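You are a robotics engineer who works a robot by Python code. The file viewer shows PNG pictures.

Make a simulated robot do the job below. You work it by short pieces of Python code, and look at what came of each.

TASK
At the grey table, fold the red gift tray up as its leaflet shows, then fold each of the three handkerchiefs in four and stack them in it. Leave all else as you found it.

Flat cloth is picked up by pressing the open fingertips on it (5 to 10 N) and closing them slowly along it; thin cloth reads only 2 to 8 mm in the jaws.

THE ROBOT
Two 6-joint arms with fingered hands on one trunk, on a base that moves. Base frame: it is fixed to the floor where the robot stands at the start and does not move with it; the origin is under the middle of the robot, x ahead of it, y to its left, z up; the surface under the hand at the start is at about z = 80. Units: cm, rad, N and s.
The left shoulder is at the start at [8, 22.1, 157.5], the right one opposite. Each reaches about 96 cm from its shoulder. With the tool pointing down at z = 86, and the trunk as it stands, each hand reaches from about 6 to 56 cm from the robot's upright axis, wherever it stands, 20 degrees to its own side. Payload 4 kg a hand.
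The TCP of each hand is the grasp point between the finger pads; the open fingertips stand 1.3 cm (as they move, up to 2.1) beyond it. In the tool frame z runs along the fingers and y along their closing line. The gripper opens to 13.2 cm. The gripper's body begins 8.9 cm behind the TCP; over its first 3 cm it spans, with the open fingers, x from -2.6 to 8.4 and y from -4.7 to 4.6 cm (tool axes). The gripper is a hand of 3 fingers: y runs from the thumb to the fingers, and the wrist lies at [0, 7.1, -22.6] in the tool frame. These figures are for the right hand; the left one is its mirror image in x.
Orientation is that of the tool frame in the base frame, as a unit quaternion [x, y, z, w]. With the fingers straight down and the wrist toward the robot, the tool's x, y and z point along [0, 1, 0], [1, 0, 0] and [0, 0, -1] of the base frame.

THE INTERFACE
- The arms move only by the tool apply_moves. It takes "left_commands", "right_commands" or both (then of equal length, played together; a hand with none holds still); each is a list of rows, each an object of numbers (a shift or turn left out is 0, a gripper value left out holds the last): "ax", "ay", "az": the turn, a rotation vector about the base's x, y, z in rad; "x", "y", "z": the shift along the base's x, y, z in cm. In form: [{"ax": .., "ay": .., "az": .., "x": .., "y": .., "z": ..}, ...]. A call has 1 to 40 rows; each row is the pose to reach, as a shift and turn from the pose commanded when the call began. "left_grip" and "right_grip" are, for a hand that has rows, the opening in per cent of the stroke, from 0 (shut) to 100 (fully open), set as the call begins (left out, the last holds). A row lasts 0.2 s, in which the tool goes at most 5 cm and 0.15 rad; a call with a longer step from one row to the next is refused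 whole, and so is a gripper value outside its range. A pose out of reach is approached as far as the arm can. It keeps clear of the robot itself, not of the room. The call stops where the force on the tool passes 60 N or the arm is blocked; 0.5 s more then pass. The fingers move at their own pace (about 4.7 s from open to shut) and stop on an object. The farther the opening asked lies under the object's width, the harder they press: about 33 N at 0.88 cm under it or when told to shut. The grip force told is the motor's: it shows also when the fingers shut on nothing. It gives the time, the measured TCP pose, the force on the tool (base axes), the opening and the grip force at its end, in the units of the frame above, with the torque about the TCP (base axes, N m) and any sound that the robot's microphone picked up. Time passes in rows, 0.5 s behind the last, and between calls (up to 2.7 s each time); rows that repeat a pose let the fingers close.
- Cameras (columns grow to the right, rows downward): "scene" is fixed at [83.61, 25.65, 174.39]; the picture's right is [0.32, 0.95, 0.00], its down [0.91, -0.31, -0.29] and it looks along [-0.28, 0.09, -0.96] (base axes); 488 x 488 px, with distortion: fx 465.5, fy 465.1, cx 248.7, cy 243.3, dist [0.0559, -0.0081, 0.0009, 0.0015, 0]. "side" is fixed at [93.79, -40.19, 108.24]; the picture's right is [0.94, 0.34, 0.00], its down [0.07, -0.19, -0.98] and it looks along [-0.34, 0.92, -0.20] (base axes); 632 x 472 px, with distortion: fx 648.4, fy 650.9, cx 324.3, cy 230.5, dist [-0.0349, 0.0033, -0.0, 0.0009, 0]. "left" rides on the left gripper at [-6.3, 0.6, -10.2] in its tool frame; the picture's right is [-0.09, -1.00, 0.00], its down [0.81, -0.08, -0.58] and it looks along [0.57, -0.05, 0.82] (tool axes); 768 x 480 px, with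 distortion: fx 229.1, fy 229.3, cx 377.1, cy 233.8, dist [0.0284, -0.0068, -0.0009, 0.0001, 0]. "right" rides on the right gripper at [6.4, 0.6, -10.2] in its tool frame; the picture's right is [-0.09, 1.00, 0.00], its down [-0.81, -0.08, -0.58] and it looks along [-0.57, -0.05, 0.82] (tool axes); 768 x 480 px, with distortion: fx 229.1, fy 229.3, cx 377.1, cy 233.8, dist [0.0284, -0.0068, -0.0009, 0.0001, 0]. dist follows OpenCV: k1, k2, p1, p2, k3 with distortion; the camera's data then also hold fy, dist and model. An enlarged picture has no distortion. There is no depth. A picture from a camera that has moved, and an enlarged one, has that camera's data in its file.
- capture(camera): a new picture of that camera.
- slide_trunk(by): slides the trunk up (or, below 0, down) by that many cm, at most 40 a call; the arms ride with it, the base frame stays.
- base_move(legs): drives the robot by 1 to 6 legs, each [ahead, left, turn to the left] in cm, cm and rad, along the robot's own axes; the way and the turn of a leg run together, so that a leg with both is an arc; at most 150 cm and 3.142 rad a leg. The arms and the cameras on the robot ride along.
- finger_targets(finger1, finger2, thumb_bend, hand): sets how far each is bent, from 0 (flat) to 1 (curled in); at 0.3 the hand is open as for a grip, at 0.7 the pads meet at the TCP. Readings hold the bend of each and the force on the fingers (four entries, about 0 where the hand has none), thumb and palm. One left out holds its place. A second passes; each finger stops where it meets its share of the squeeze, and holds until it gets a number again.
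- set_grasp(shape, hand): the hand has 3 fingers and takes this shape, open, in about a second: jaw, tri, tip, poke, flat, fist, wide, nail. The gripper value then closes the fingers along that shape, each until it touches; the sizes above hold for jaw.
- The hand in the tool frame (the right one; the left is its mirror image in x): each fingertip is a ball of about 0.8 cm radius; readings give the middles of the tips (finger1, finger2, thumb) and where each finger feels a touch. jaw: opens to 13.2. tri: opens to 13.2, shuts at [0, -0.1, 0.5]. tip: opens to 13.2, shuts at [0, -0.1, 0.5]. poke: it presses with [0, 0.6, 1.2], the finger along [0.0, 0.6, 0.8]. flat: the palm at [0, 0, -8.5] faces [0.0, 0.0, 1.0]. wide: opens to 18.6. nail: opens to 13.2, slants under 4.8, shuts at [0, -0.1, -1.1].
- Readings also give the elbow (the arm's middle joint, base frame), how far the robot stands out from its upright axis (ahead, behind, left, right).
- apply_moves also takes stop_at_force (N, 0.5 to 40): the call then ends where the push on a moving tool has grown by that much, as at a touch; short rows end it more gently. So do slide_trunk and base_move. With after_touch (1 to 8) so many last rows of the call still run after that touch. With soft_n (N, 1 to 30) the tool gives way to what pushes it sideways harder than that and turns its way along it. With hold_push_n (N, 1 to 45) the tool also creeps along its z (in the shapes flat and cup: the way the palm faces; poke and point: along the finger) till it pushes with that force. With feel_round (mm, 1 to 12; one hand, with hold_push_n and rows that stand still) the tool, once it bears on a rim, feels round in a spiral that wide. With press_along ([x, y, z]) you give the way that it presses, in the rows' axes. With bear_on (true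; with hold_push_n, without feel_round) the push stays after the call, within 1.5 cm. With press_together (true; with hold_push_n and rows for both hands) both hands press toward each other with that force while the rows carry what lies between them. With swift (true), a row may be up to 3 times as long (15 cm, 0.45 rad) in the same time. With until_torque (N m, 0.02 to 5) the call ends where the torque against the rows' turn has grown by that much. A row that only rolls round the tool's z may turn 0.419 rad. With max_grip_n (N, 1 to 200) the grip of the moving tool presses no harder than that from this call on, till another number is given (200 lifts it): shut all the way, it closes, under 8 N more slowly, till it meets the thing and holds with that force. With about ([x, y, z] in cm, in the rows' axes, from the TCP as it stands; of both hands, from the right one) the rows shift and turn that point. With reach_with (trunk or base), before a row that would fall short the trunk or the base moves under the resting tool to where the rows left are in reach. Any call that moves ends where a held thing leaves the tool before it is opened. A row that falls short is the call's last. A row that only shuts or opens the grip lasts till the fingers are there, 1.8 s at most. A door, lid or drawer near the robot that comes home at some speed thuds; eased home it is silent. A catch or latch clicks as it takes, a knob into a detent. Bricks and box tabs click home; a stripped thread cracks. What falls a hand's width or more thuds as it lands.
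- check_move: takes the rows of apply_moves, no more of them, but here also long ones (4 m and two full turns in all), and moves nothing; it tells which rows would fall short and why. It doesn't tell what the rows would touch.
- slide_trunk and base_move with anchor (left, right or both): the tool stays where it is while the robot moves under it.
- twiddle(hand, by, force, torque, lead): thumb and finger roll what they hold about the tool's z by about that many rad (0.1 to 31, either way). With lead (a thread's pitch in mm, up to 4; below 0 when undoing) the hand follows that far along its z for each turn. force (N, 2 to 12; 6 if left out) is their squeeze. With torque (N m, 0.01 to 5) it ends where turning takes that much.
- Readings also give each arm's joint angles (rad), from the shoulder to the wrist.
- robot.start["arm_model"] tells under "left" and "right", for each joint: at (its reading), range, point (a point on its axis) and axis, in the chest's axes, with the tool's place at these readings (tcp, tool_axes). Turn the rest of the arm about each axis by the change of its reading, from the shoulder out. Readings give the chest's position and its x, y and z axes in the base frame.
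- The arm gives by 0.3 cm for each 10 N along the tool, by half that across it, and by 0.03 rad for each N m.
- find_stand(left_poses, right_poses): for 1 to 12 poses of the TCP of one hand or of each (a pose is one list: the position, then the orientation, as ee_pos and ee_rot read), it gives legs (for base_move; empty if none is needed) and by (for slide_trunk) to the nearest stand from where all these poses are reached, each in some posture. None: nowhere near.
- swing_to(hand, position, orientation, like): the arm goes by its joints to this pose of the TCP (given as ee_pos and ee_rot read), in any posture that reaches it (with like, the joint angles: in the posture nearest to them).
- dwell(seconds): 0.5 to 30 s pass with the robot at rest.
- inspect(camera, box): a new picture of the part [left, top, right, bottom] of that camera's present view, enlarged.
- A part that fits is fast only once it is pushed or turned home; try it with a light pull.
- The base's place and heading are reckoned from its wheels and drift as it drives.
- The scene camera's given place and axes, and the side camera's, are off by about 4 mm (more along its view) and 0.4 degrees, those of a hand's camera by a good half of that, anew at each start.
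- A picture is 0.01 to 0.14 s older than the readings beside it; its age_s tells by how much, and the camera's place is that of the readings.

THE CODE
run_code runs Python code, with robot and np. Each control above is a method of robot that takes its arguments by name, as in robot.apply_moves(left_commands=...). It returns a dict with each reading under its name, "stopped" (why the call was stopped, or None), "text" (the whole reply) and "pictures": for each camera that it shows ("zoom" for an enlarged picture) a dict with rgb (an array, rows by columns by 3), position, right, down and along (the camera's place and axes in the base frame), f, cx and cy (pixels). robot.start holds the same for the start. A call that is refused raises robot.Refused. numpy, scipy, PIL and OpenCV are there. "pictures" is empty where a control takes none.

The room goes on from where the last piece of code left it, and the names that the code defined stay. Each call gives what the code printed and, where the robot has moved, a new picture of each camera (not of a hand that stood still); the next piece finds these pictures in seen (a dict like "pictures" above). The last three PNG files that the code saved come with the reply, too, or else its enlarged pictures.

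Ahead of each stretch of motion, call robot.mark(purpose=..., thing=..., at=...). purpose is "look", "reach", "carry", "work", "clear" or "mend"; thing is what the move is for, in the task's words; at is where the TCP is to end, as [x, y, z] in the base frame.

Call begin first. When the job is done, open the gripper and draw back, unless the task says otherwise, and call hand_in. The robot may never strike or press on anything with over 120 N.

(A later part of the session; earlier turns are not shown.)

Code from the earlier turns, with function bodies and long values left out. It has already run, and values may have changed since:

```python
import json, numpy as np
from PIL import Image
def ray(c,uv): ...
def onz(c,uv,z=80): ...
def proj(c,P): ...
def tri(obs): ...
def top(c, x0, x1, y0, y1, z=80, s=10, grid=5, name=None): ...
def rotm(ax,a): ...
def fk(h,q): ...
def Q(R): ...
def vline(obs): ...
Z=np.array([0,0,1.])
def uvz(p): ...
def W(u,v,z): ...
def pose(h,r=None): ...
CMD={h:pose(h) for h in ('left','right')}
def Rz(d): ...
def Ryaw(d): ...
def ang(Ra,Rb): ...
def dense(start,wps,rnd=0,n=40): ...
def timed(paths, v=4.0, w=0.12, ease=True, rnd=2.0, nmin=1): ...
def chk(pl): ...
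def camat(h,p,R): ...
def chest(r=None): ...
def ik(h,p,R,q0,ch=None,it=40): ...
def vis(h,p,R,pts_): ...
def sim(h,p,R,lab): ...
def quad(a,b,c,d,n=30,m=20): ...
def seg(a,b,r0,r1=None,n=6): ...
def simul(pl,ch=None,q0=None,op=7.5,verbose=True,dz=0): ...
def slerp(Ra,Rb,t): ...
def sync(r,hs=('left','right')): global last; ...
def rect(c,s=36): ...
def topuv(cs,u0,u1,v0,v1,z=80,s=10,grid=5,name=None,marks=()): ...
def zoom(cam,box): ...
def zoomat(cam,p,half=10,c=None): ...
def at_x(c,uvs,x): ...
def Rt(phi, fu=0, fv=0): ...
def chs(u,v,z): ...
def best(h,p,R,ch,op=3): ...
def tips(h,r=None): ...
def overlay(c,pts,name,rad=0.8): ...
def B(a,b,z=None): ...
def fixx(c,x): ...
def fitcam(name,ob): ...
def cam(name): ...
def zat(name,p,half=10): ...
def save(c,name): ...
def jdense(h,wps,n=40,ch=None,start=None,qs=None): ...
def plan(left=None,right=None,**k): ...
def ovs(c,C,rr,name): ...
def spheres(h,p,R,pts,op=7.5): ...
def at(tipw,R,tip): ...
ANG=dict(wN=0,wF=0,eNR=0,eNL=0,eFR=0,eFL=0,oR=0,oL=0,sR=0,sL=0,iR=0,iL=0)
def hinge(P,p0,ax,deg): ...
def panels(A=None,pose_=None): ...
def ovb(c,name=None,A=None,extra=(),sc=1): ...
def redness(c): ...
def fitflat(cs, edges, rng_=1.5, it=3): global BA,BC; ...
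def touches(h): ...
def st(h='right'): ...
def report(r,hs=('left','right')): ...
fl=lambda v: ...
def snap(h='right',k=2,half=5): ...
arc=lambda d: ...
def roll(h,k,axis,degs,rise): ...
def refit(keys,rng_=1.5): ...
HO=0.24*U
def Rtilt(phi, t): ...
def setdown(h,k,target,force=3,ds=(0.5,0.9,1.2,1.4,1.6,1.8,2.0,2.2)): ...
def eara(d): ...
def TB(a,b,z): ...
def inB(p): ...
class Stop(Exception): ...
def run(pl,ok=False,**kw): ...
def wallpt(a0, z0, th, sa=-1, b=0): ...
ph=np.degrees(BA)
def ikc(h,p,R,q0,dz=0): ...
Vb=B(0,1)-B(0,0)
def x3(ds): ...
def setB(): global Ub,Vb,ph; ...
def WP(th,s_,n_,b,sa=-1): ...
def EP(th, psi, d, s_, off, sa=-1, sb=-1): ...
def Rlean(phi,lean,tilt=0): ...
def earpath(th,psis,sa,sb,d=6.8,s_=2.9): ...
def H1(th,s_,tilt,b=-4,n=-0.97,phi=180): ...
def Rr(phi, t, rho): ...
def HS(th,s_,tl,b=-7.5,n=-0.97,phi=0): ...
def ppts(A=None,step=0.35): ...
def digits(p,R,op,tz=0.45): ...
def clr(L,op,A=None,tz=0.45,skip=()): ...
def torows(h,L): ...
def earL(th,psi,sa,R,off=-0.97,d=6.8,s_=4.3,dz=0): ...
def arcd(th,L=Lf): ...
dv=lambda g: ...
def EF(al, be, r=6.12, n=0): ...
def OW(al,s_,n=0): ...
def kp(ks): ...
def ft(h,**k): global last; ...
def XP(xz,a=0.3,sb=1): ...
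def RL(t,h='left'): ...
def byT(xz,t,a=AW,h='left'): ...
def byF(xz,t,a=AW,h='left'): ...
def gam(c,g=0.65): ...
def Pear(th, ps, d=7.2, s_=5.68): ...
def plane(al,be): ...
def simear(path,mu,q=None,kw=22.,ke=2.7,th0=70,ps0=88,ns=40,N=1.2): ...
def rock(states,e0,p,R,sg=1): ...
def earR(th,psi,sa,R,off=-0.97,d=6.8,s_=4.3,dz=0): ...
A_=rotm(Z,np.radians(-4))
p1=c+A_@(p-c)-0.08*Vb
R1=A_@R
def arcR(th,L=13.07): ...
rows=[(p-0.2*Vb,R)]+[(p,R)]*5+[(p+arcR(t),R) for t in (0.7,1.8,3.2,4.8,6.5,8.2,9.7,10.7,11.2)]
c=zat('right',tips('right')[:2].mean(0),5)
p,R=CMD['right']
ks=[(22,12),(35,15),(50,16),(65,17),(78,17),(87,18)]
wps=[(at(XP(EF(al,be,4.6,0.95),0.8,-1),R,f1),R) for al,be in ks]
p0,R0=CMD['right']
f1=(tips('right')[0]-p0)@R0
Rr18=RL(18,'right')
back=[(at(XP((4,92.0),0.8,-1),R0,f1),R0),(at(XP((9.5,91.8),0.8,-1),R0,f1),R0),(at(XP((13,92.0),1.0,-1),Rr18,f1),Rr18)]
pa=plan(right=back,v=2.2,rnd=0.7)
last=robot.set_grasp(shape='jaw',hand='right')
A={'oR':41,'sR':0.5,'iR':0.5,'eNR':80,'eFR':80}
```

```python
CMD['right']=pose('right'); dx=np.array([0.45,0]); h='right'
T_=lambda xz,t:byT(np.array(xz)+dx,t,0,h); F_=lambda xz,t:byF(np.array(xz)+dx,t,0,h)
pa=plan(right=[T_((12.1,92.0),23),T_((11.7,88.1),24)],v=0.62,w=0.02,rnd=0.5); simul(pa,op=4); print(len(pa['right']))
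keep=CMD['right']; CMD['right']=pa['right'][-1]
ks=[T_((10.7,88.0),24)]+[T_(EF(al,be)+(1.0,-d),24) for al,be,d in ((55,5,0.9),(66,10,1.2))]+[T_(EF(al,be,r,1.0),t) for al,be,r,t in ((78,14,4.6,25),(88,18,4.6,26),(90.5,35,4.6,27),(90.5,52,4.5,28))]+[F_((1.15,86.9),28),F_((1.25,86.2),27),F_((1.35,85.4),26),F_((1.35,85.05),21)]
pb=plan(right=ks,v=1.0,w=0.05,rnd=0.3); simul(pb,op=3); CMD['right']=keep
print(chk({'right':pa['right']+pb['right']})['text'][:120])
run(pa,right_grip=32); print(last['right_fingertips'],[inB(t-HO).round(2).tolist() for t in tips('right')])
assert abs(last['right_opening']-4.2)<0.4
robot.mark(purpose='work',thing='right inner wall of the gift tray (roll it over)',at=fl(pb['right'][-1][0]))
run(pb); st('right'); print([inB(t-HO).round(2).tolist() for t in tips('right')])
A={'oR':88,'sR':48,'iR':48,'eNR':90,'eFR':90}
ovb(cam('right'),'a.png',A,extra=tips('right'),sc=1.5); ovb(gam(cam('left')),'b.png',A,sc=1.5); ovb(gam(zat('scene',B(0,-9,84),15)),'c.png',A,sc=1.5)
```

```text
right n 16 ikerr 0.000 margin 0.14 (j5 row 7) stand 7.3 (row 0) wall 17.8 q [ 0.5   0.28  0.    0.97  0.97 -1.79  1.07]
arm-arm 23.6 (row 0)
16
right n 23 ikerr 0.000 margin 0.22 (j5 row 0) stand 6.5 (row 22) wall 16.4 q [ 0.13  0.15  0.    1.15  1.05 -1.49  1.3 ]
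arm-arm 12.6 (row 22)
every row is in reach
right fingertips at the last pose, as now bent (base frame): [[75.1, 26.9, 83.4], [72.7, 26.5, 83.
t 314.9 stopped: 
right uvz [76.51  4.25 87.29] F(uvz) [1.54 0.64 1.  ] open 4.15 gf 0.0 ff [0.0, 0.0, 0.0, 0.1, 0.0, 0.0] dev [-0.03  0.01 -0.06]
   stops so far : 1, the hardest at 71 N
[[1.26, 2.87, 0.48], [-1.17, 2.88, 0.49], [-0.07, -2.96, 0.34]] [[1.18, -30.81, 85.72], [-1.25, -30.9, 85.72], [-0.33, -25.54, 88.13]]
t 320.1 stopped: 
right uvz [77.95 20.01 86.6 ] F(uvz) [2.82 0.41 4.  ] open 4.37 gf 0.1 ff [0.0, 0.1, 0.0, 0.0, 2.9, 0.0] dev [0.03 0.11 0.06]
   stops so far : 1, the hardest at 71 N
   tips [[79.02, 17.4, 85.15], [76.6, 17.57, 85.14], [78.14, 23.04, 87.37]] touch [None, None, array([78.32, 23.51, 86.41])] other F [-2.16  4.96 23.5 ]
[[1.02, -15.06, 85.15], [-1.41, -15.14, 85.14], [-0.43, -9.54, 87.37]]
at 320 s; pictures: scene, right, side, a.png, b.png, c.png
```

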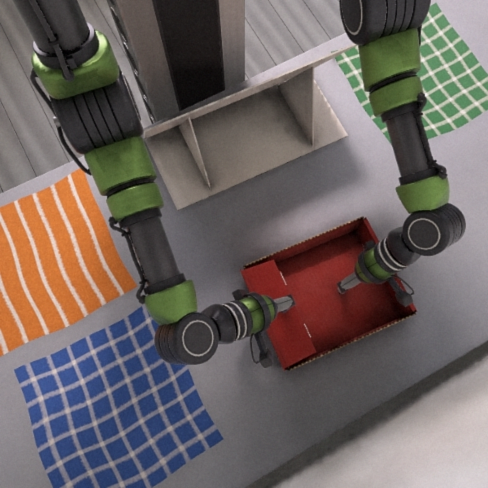

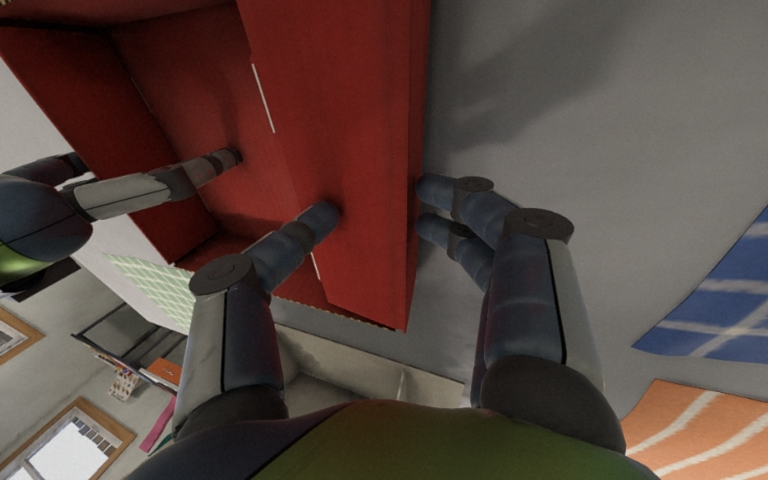

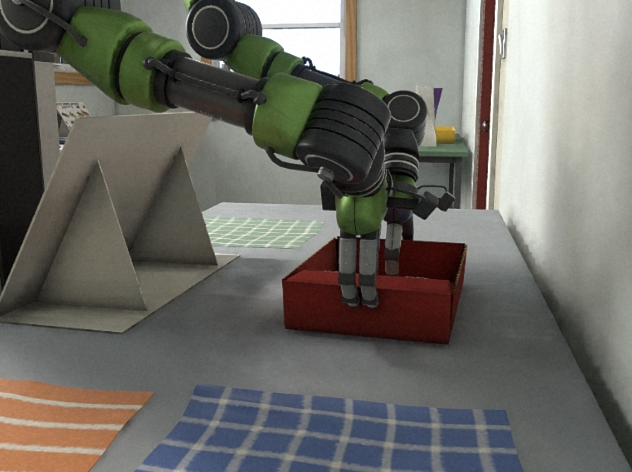

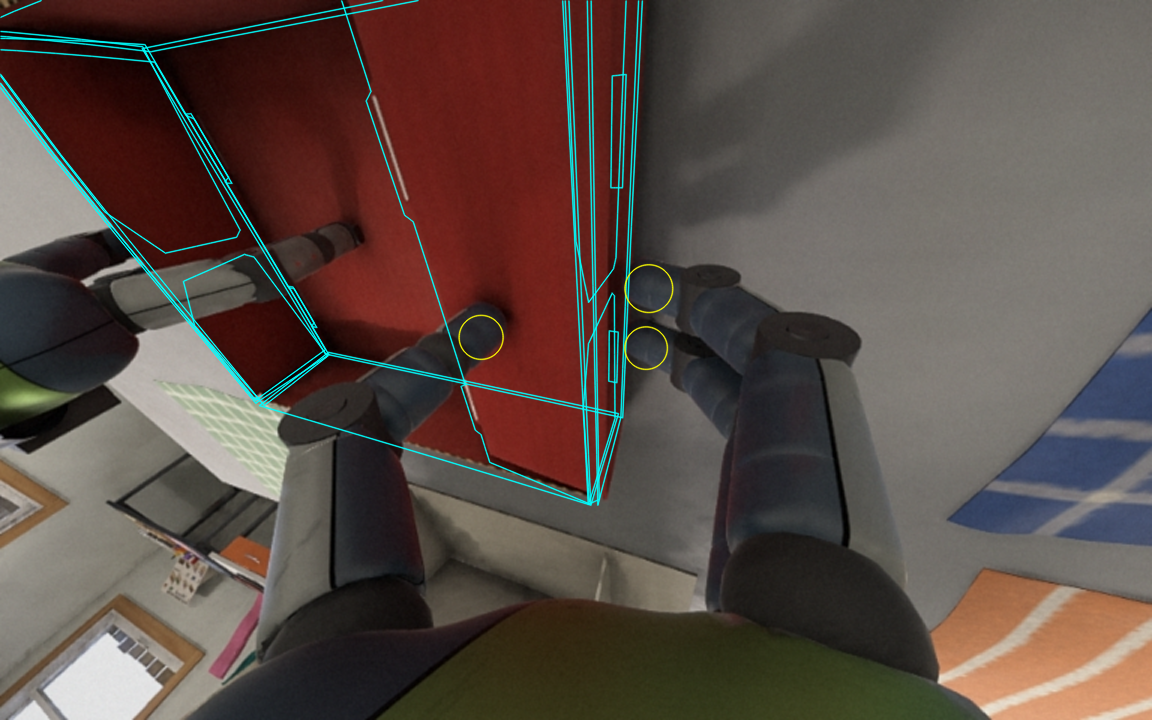

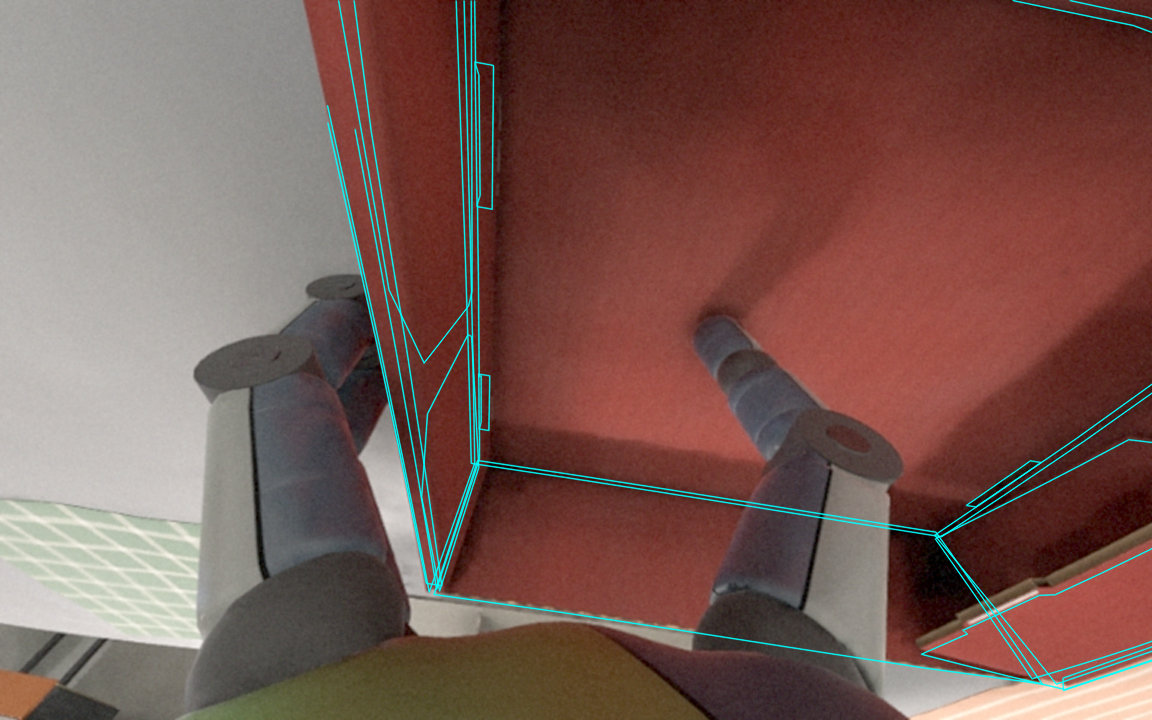

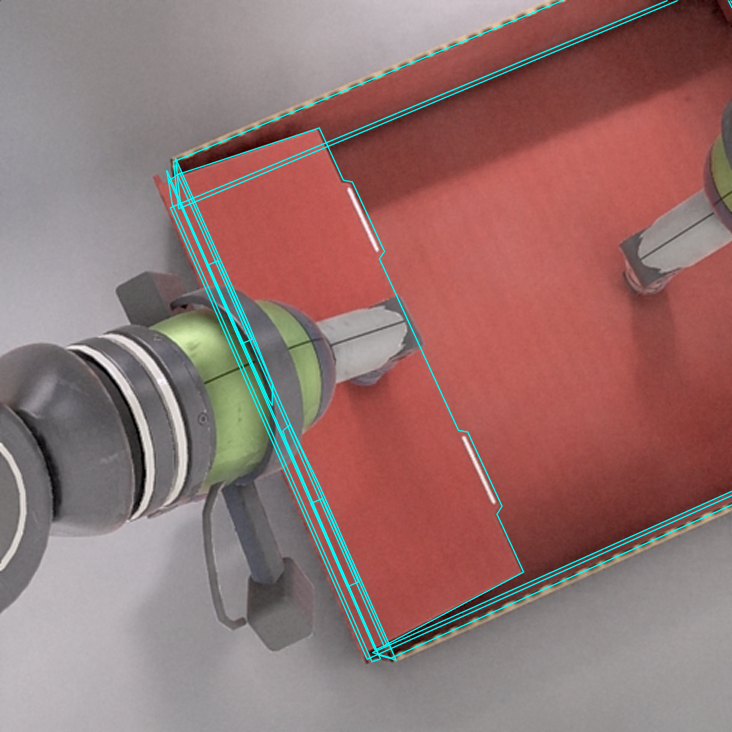

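```python
pb=plan(right=[F_((1.3,84.7),12),F_((1.15,84.3),5),F_((1.15,83.8),0)],v=0.5,w=0.035,rnd=0.1); simul(pb,op=3)
robot.mark(purpose='work',thing='right inner wall of the gift tray (roll it down)',at=fl(pb['right'][-1][0]))
c0=gam(cam('left'),0.45); Image.fromarray(c0['rgb'][200:480,560:768]).resize((832,1120),Image.BICUBIC).save('c.png')
run(pb,stop_at_force=10); st('right'); print([inB(t-HO).round(2).tolist() for t in tips('right')])
A={'oR':87,'sR':67,'iR':67,'eNR':90,'eFR':90}
ovb(cam('right'),'a.png',A,extra=tips('right'),sc=1.5); ovb(gam(zat('scene',B(0,-9,84),15)),'b.png',A,sc=1.5)
```

```text
right n 12 ikerr 0.000 margin 0.52 (j5 row 0) stand 5.8 (row 9) wall 16.1 q [-0.07  0.14  0.    1.21  0.7  -1.32  1.53]
arm-arm 10.7 (row 11)
t 323.4 stopped: 
right uvz [77.97 20.62 84.37] F(uvz) [1.01 0.53 5.6 ] open 4.28 gf 0.1 ff [0.0, 0.0, 0.1, 0.0, 3.8, 0.1] dev [0.01 0.15 0.09]
   stops so far : 1, the hardest at 71 N
   tips [[79.05, 17.66, 83.93], [76.62, 17.81, 83.93], [78.15, 23.71, 83.99]] touch [None, None, array([78.06, 23.13, 83.42])] other F [-1.91  4.1  23.  ]
[[1.01, -14.8, 83.93], [-1.42, -14.89, 83.93], [-0.48, -8.86, 83.99]]
at 323 s; pictures: scene, right, side, c.png, a.png, b.png
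```

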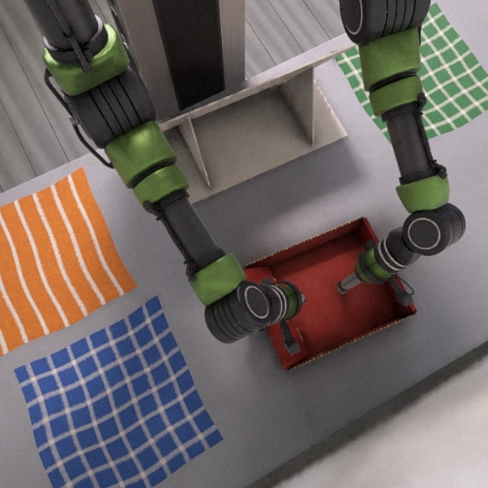

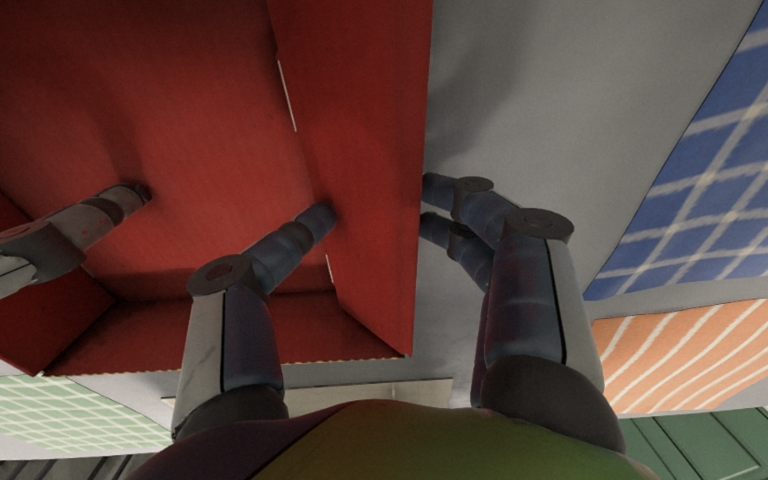

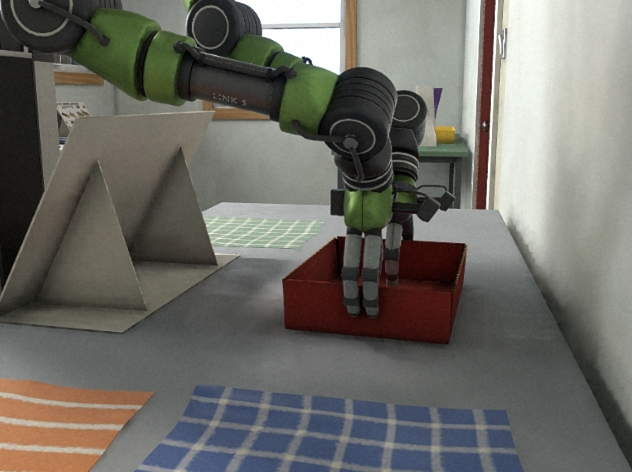

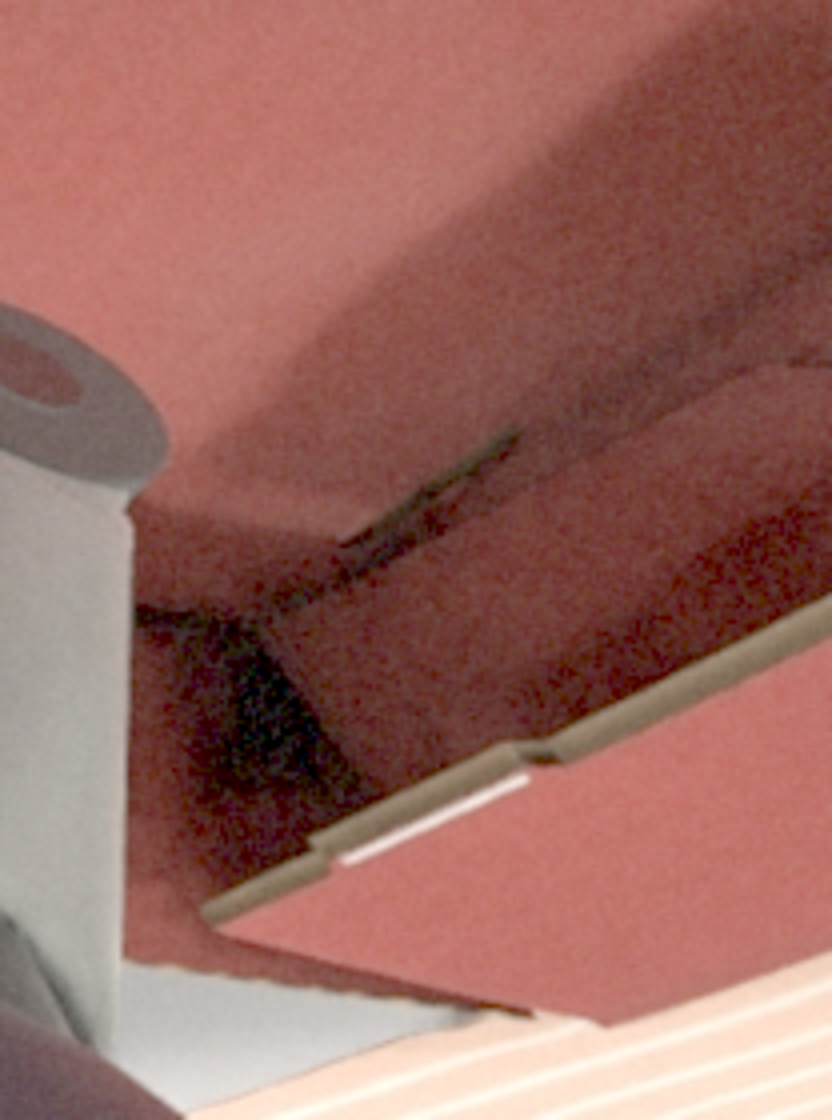

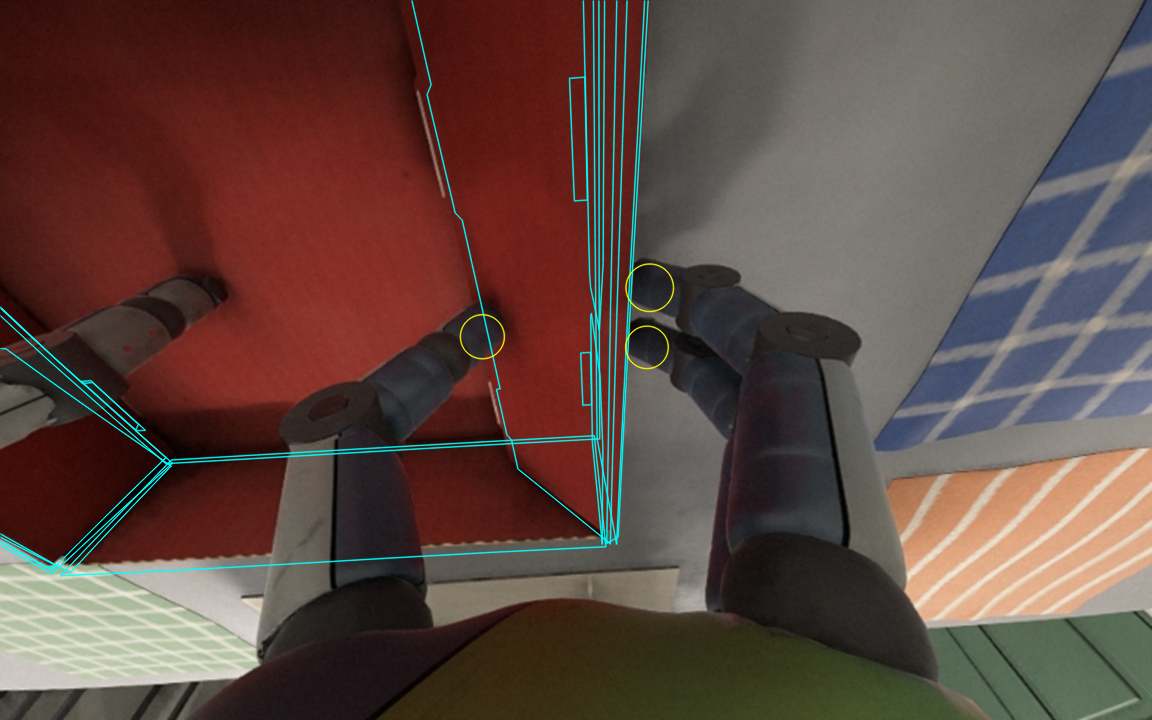

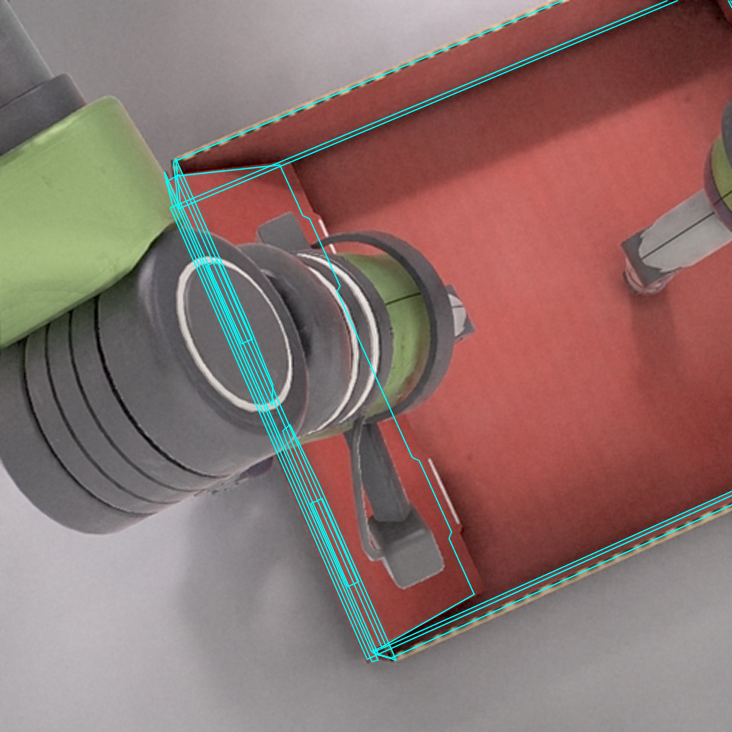

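```python
p,R=CMD['right']; print(inB(p-HO))
L=[(p-x*Vb+z*Z,R) for x,z in ((0.55,-0.3),(0.9,-0.65),(1.2,-1.0),(1.45,-1.3),(1.65,-1.5),(1.78,-1.55),(1.8,-1.55),(1.8,-1.55),(1.8,-1.55))]
robot.mark(purpose='work',thing='right inner wall of the gift tray (press it home)',at=fl(L[-1][0]))
r=run({'right':L},right_grip=0,ok=True); st('right'); print([inB(t-HO).round(2).tolist() for t in tips('right')])
if r.get('heard') is None or str(r.get('heard')).count('click')<2:
    p,R=CMD['right']
    L=[(p-x*Vb+z*Z,R) for x,z in ((0.05,-0.2),(0.1,-0.45),(0.15,-0.7),(0.15,-0.95),(0.15,-1.2),(0.15,-1.2),(0.15,-1.2))]
    r=run({'right':L},ok=True); st('right'); print([inB(t-HO).round(2).tolist() for t in tips('right')])
c0=gam(cam('left'),0.5); Image.fromarray(c0['rgb'][200:480,560:768]).resize((624,840),Image.BICUBIC).save('c.png')
```

```text
[ -0.34 -12.12  84.28]
t 325.9 stopped: 
right uvz [77.72 18.55 82.51] F(uvz) [ 1.83 -2.26  0.7 ] open 1.62 gf 33.1 ff [12.4, 11.6, 0.1, 0.0, 22.3, 0.0] dev [-0.07 -0.12 -0.22]
   stops so far : 1, the hardest at 71 N
   tips [[78.98, 18.21, 82.22], [76.48, 18.44, 82.31], [77.88, 20.36, 82.43]] touch [array([78.92, 18.7 , 82.15]), array([76.61, 18.97, 82.35]), array([77.83, 19.69, 82.49])] other F [-3.35  4.56 25.  ]
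[[0.89, -14.25, 82.22], [-1.62, -14.28, 82.31], [-0.42, -12.23, 82.43]]
t 327.5 stopped: 
right uvz [77.76 18.5  82.42] F(uvz) [-6.27 -6.1  24.9 ] open 1.41 gf 33.1 ff [17.1, 18.3, 0.0, 0.1, 28.5, 0.0] dev [-0.01 -0.02  0.89]
   stops so far : 1, the hardest at 71 N
   tips [[79.02, 18.17, 82.14], [76.54, 18.5, 82.16], [77.87, 20.38, 82.37]] touch [array([78.97, 18.72, 82.15]), array([76.62, 19.  , 82.13]), array([77.87, 19.83, 82.29])] other F [ 0.97  4.3  22.8 ]
[[0.94, -14.29, 82.14], [-1.57, -14.21, 82.16], [-0.43, -12.21, 82.37]]
at 328 s; pictures: scene, right, side, c.png
```

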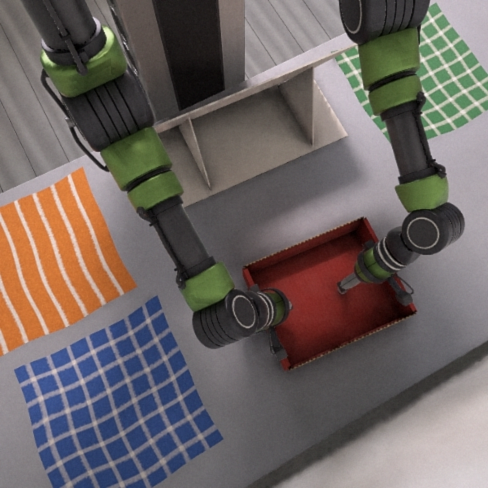

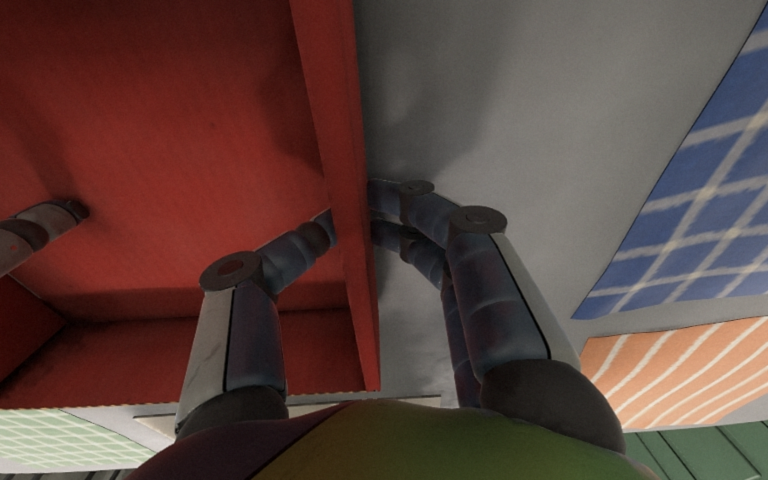

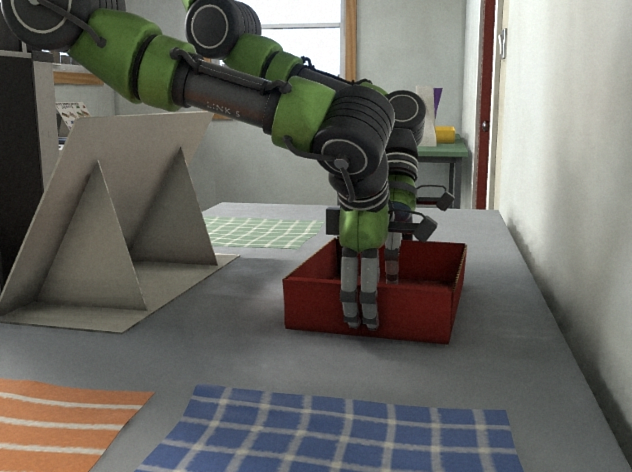

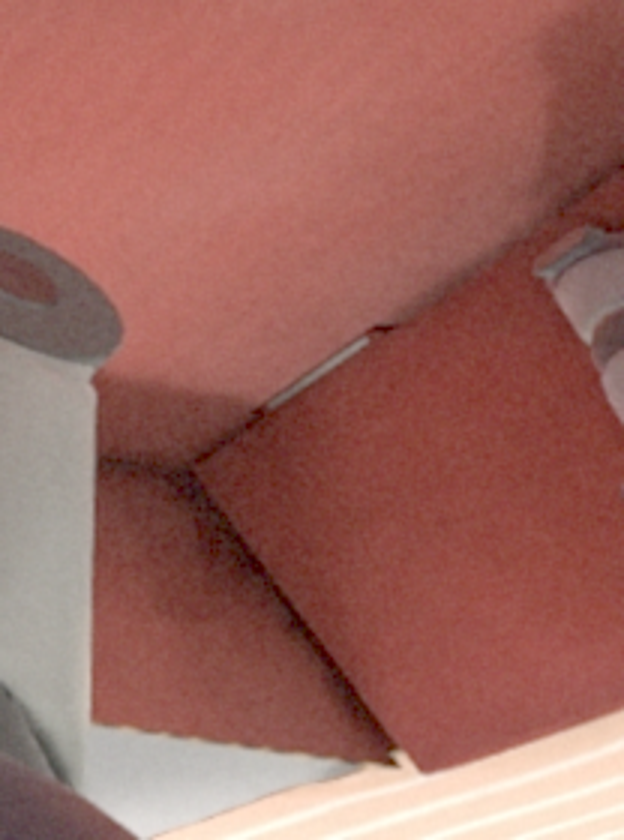

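```python
print([k for k in last if 'heard' in k], [l for l in last['text'].split('\n') if 'heard' in l or 'sound' in l])
c=gam(zat('left',B(-5.5,-12.7,80.6),3.5),0.55); Image.fromarray(c['rgb']).save('a.png'); ovb(c,'b.png',{'oR':90,'sR':90,'iR':90})
ims_=[gam(zat('scene',B(a,12.7,80.5),4),0.55)['rgb'] for a in (-5.5,5.5)]+[gam(zat('scene',B(a,-12.7,80.5),4),0.55)['rgb'] for a in (-5.5,5.5)]
Image.fromarray(np.vstack([np.hstack(ims_[:2]),np.hstack(ims_[2:])])).save('c.png')
```

```text
[] []
at 328 s; pictures: a.png, b.png, c.png
```

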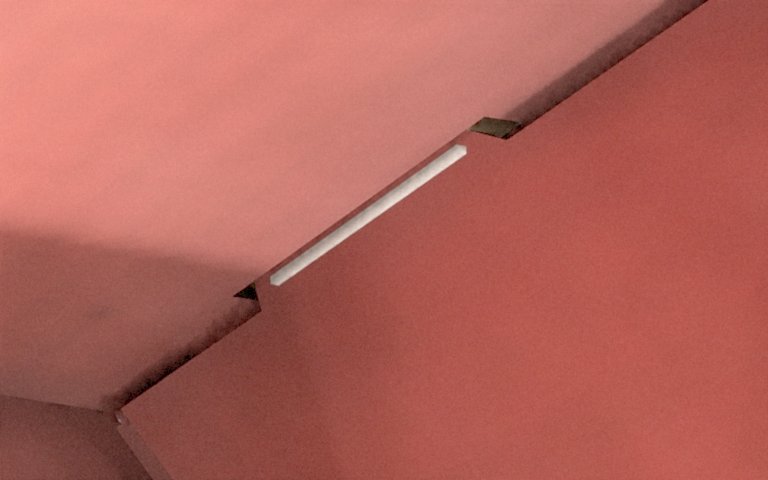

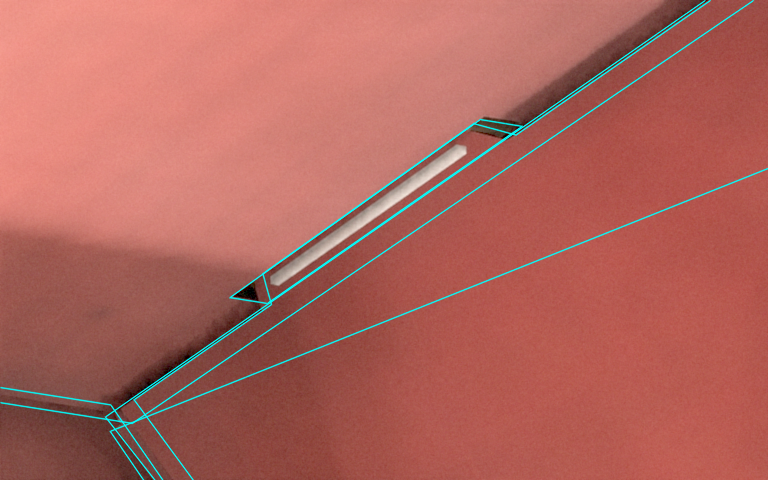

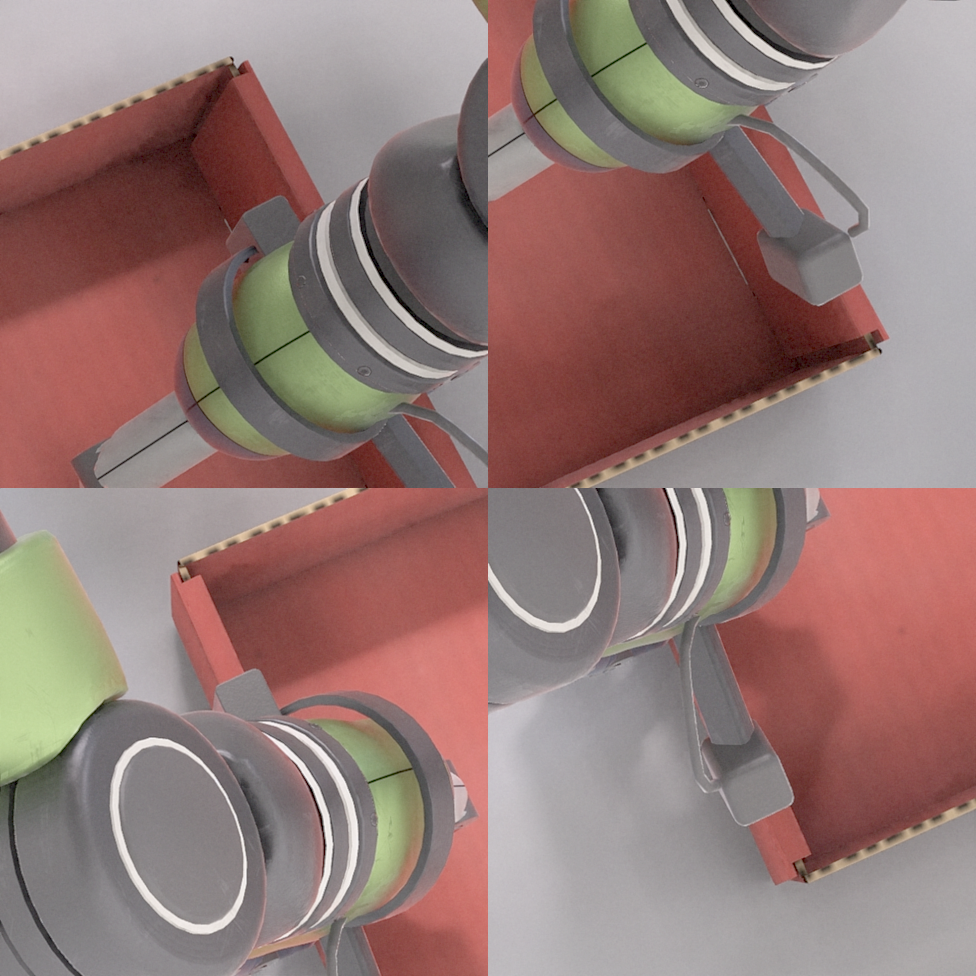

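```python
p,R=CMD['right']
L=[(p-x*Vb+z*Z,R) for x,z in ((0.1,0.5),(0.25,0.95),(0.4,1.15),(0.45,1.15),(0.45,1.15),(0.45,0.7),(0.4,0.2),(0.35,-0.2),(0.35,-0.4),(0.35,-0.4),(0.35,-0.4))]
r=run({'right':L},ok=True); st('right'); print([inB(t-HO).round(2).tolist() for t in tips('right')])
c=gam(zat('left',B(-5.5,-12.7,80.6),3.5),0.55); Image.fromarray(c['rgb']).save('a.png')
```

```text
t 330.0 stopped: 
right uvz [77.79 18.25 82.35] F(uvz) [-6.09 -3.38 33.3 ] open 1.4 gf 33.1 ff [18.9, 18.2, 0.0, 0.0, 33.3, 0.0] dev [0.05 0.08 1.22]
   stops so far : 1, the hardest at 71 N
   tips [[78.91, 18.15, 81.98], [76.58, 18.31, 82.13], [77.94, 20.22, 82.26]] touch [array([79.02, 18.58, 82.01]), array([76.75, 18.8 , 82.09]), array([77.93, 19.7 , 82.29])] other F [ 2.18  1.95 23.  ]
[[0.83, -14.32, 81.98], [-1.51, -14.4, 82.13], [-0.34, -12.36, 82.26]]
at 330 s; pictures: scene, side, a.png
```

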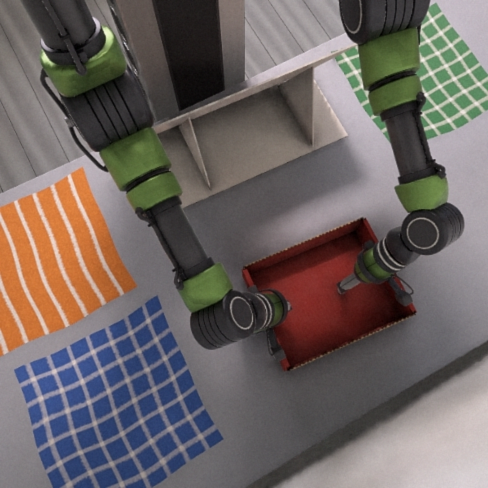

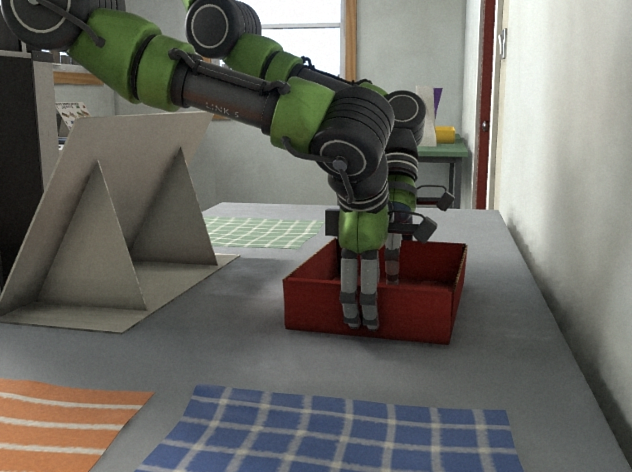

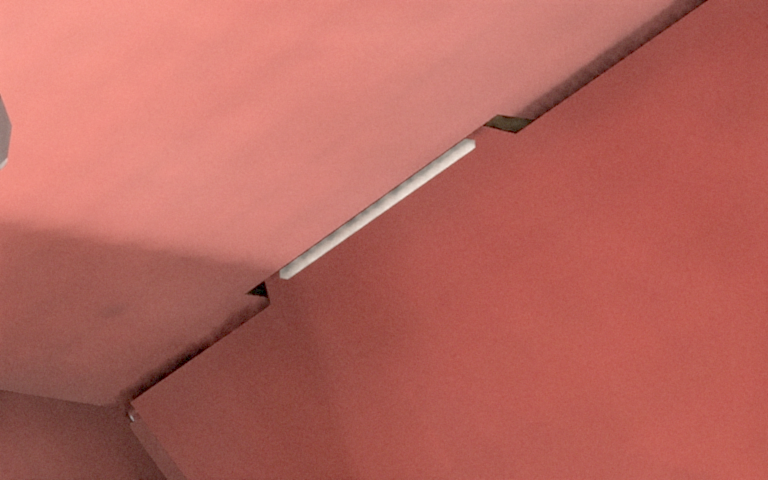

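```python
p,R=CMD['right']; R1=RL(-9,'right')
L=[(p-0.25*Z*t,slerp(R,R1,t)) for t in (0.15,0.35,0.55,0.75,0.9,1,1,1)]; simul({'right':L},op=1)
r=run({'right':L},ok=True); st('right'); print([inB(t-HO).round(2).tolist() for t in tips('right')])
c=gam(zat('left',B(-5.5,-12.7,80.6),3.5),0.55); Image.fromarray(c['rgb']).save('a.png')
```

```text
right n 8 ikerr 0.000 margin 0.75 (j5 row 0) stand 6.3 (row 2) wall 16.2 q [-0.1   0.19  0.    1.06  0.55 -1.22  1.54]
arm-arm 11.2 (row 5)
t 331.8 stopped: 
right uvz [77.82 18.47 82.33] F(uvz) [-8.06 -1.92 38.4 ] open 1.51 gf 33.3 ff [19.0, 18.6, 0.0, 0.1, 35.0, 0.0] dev [0.09 0.29 1.45]
   heard : click, click
   stops so far : 1, the hardest at 71 N
   tips [[78.96, 18.09, 82.07], [76.67, 18.36, 82.06], [77.93, 20.24, 82.11]] touch [array([78.99, 18.66, 82.03]), array([76.7 , 18.96, 82.04]), array([77.87, 19.61, 82.13])] other F [ 2.53  1.07 22.6 ]
[[0.89, -14.38, 82.07], [-1.42, -14.35, 82.06], [-0.36, -12.34, 82.11]]
at 332 s; pictures: scene, right, side, a.png
```

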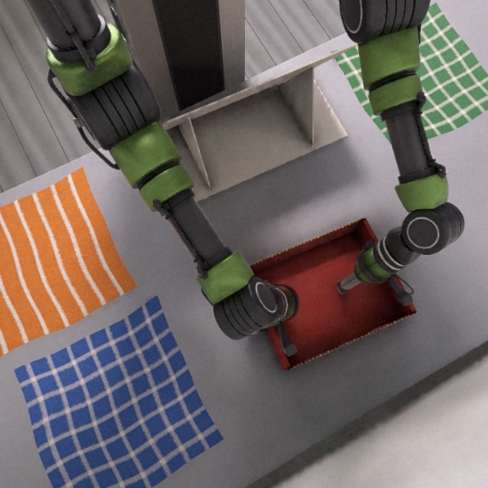

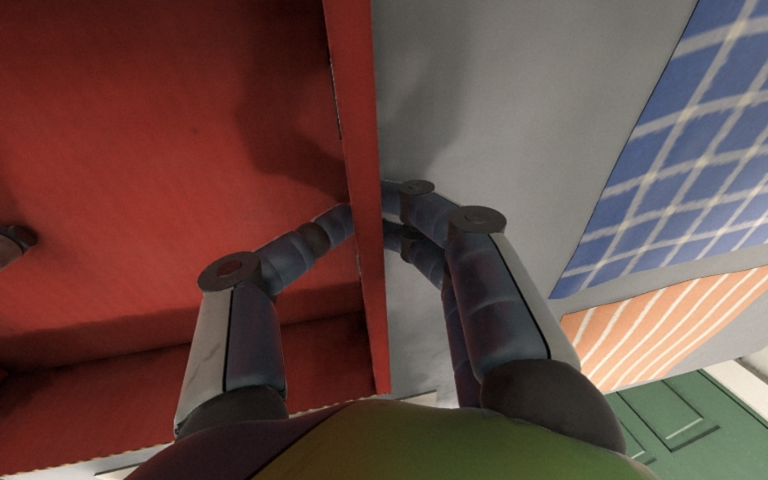

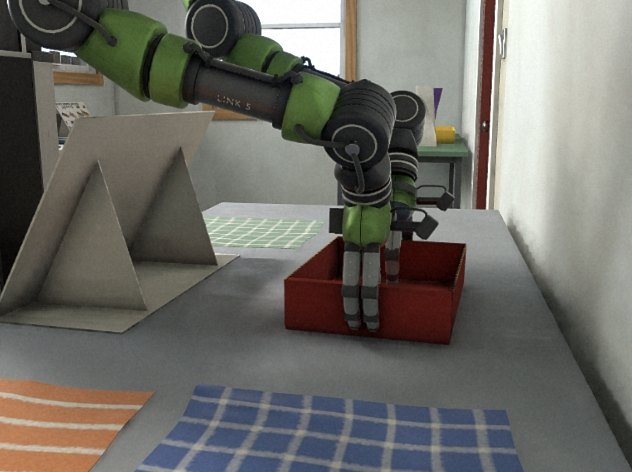

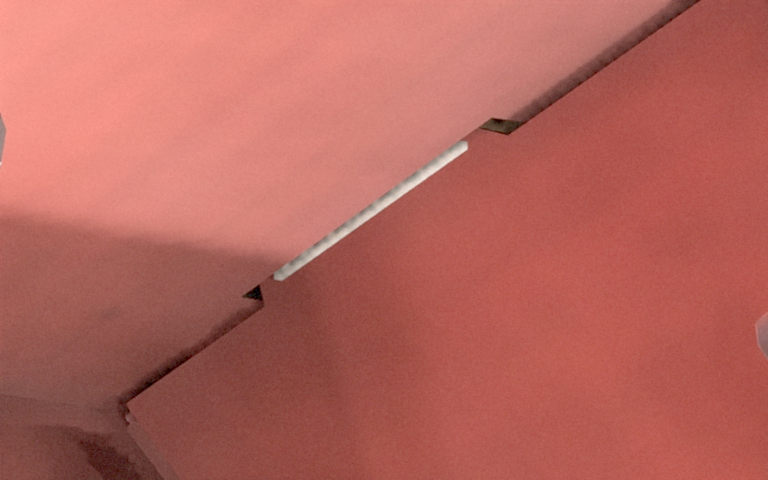

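```python
p,R=CMD['right']; R1=RL(-20,'right')
L=[(p+(-0.05*Z-0.15*Vb)*t,slerp(R,R1,t)) for t in (0.15,0.35,0.55,0.75,0.9,1,1,1)]; simul({'right':L},op=1)
r=run({'right':L},ok=True); st('right'); print([inB(t-HO).round(2).tolist() for t in tips('right')])
c=gam(zat('left',B(-5.5,-12.7,80.6),3.5),0.55); Image.fromarray(c['rgb']).save('a.png')
c=gam(zat('scene',B(5.5,12.7,80.5),3),0.55); Image.fromarray(c['rgb']).save('b.png')
```

```text
right n 8 ikerr 0.000 margin 0.80 (j5 row 0) stand 6.3 (row 0) wall 16.1 q [-0.2   0.22  0.    1.03  0.35 -1.18  1.71]
arm-arm 9.6 (row 5)
t 333.7 stopped: 
right uvz [77.84 18.69 82.26] F(uvz) [-7.31  6.89 35.8 ] open 1.48 gf 33.0 ff [16.5, 16.0, 0.1, 0.1, 39.6, 0.1] dev [0.12 0.66 1.43]
   stops so far : 1, the hardest at 71 N
   tips [[79.0, 18.05, 81.97], [76.67, 18.38, 82.01], [77.88, 20.13, 81.91]] touch [array([79.1 , 18.58, 82.04]), array([76.67, 18.86, 81.98]), array([77.9 , 19.69, 81.99])] other F [ 0.73 -0.44 24.2 ]
[[0.93, -14.41, 81.97], [-1.42, -14.32, 82.01], [-0.4, -12.46, 81.91]]
at 334 s; pictures: scene, right, side, a.png, b.png
```

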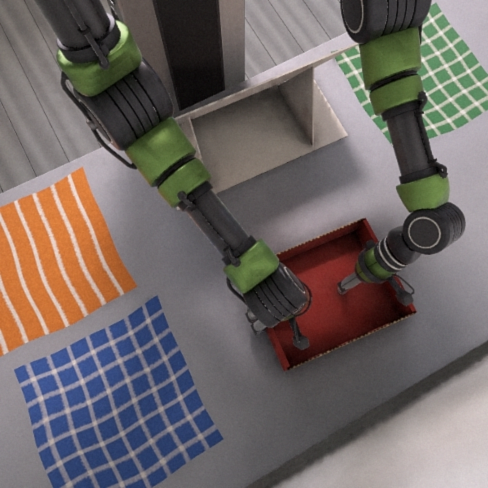

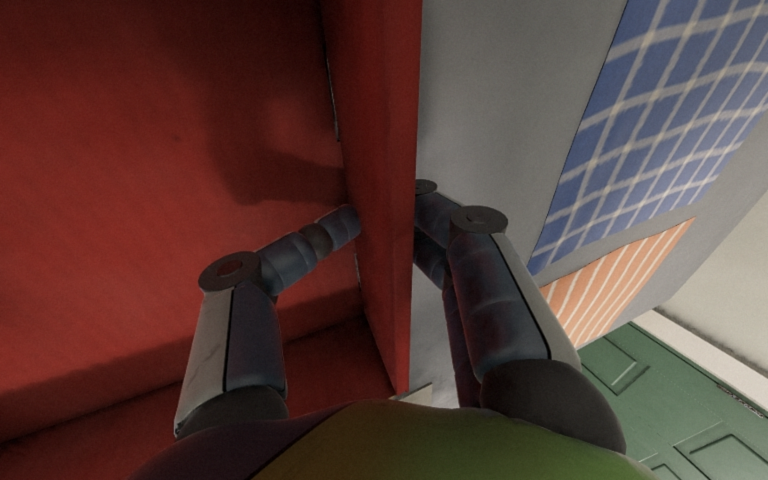

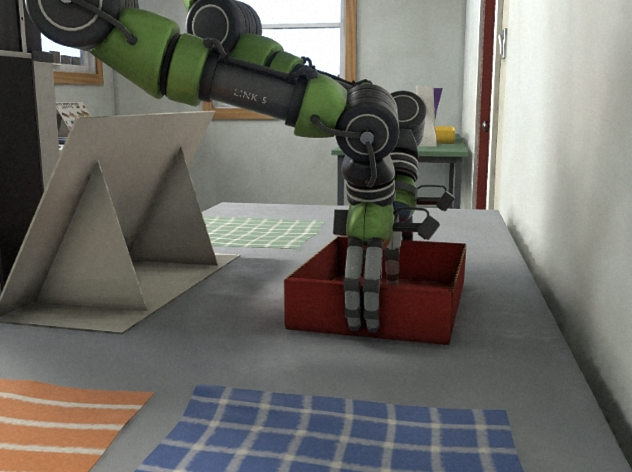

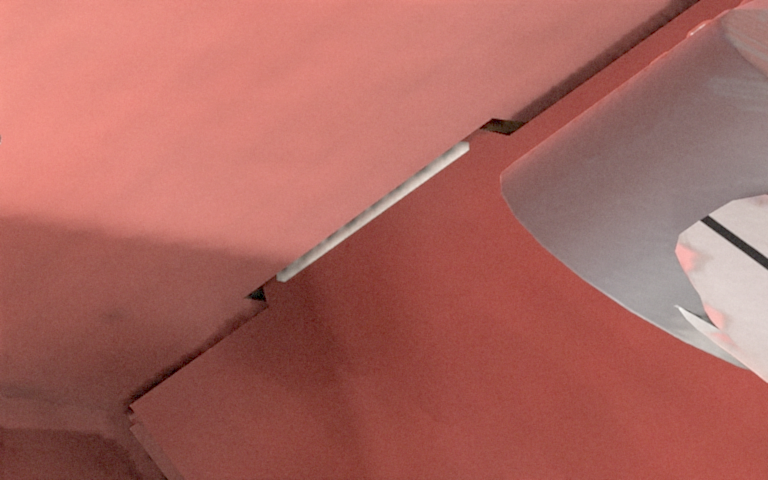

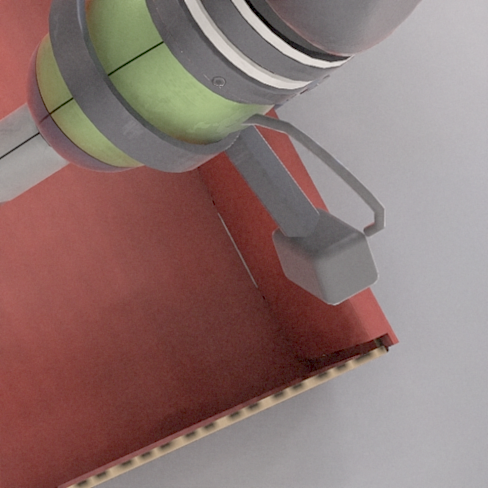

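```python
pm,Rm_=pose('right'); p,R=CMD['right']; R1=RL(-10,'right')
robot.mark(purpose='clear',thing='gift tray',at=fl(pm+9*Z))
q=p+1.35*Z+0.45*Vb
run({'right':[(p+(q-p)*t,slerp(R,R1,t)) for t in (0.3,0.7,1)]})
CMD['left']=pose('left'); pl_,Rl_=CMD['left']
pa=plan(right=[(q+0.2*Z,RL(-8,'right')),(q+9*Z,RL(0,'right'))],left=[(pl_+1.2*Z+0.3*Vb,Rl_),(pl_+9.5*Z+0.8*Vb,Rt(ph+90))],v=1.6,w=0.02,rnd=0.3); simul(pa,op=5)
print([round(x[0][2],1) for x in pa['right']])
run(pa,right_grip=45,ok=True); CMD['left']=pose('left'); CMD['right']=pose('right')
ims_=[gam(zat('left',B(a,-12.7,80.6),3.5),0.55)['rgb'] for a in (-5.5,5.5)]+[gam(zat('right',B(a,12.7,80.6),3.5),0.55)['rgb'] for a in (-5.5,5.5)]
Image.fromarray(np.vstack([np.hstack(ims_[:2]),np.hstack(ims_[2:])])).save('a.png')
ANG.update(oR=90,sR=90,iR=90,eNR=90,eFR=90)
ovb(zat('scene',B(0,0,82),20),'b.png',sc=1.5); print(robot.start.get('stands out'),last.get('stands out'))
```

```text
t 334.9 stopped: 
right uvz [77.82 18.56 82.42] F(uvz) [-1.09  0.7   5.3 ] open 1.3 gf 33.1 ff [13.9, 13.3, 0.0, 0.0, 28.0, 0.0] dev [0.06 0.09 0.24]
   stops so far : 1, the hardest at 71 N
left n 11 ikerr 0.000 margin 0.50 (j5 row 10) stand 6.9 (row 10) wall 13.5 q [-0.13  0.19  0.    1.35  0.68 -1.51  1.62]
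right n 11 ikerr 0.000 margin 0.49 (j5 row 10) stand 5.6 (row 5) wall 16.2 q [-0.03  0.09  0.    1.48  0.68 -1.52  1.63]
arm-arm 10.7 (row 0)
[np.float64(82.2), np.float64(82.3), np.float64(82.8), np.float64(84.0), np.float64(85.1), np.float64(86.3), np.float64(87.4), np.float64(88.5), np.float64(89.7), np.float64(90.7), np.float64(91.2)]
t 338.1 stopped: 
left uvz [80.26 42.59 90.4 ] F(uvz) [ 1.8  -0.73 -0.2 ] open 9.52 gf 0.1 ff [0.1, 0.0, 0.0, 0.0, 0.0, 0.0] dev [-0.21  0.32 -1.07]
right uvz [77.81 18.51 91.06] F(uvz) [ 0.49 -0.09  0.6 ] open 5.89 gf 0.0 ff [0.0, 0.0, 0.1, 0.1, 0.1, 0.1] dev [ 0.05  0.04 -0.12]
   stops so far : 1, the hardest at 71 N
[81.0, 29.0, 29.0, 31.0] [61.0, 29.0, 30.0, 30.0]
at 338 s; pictures: scene, right, left, side, a.png, b.png
```

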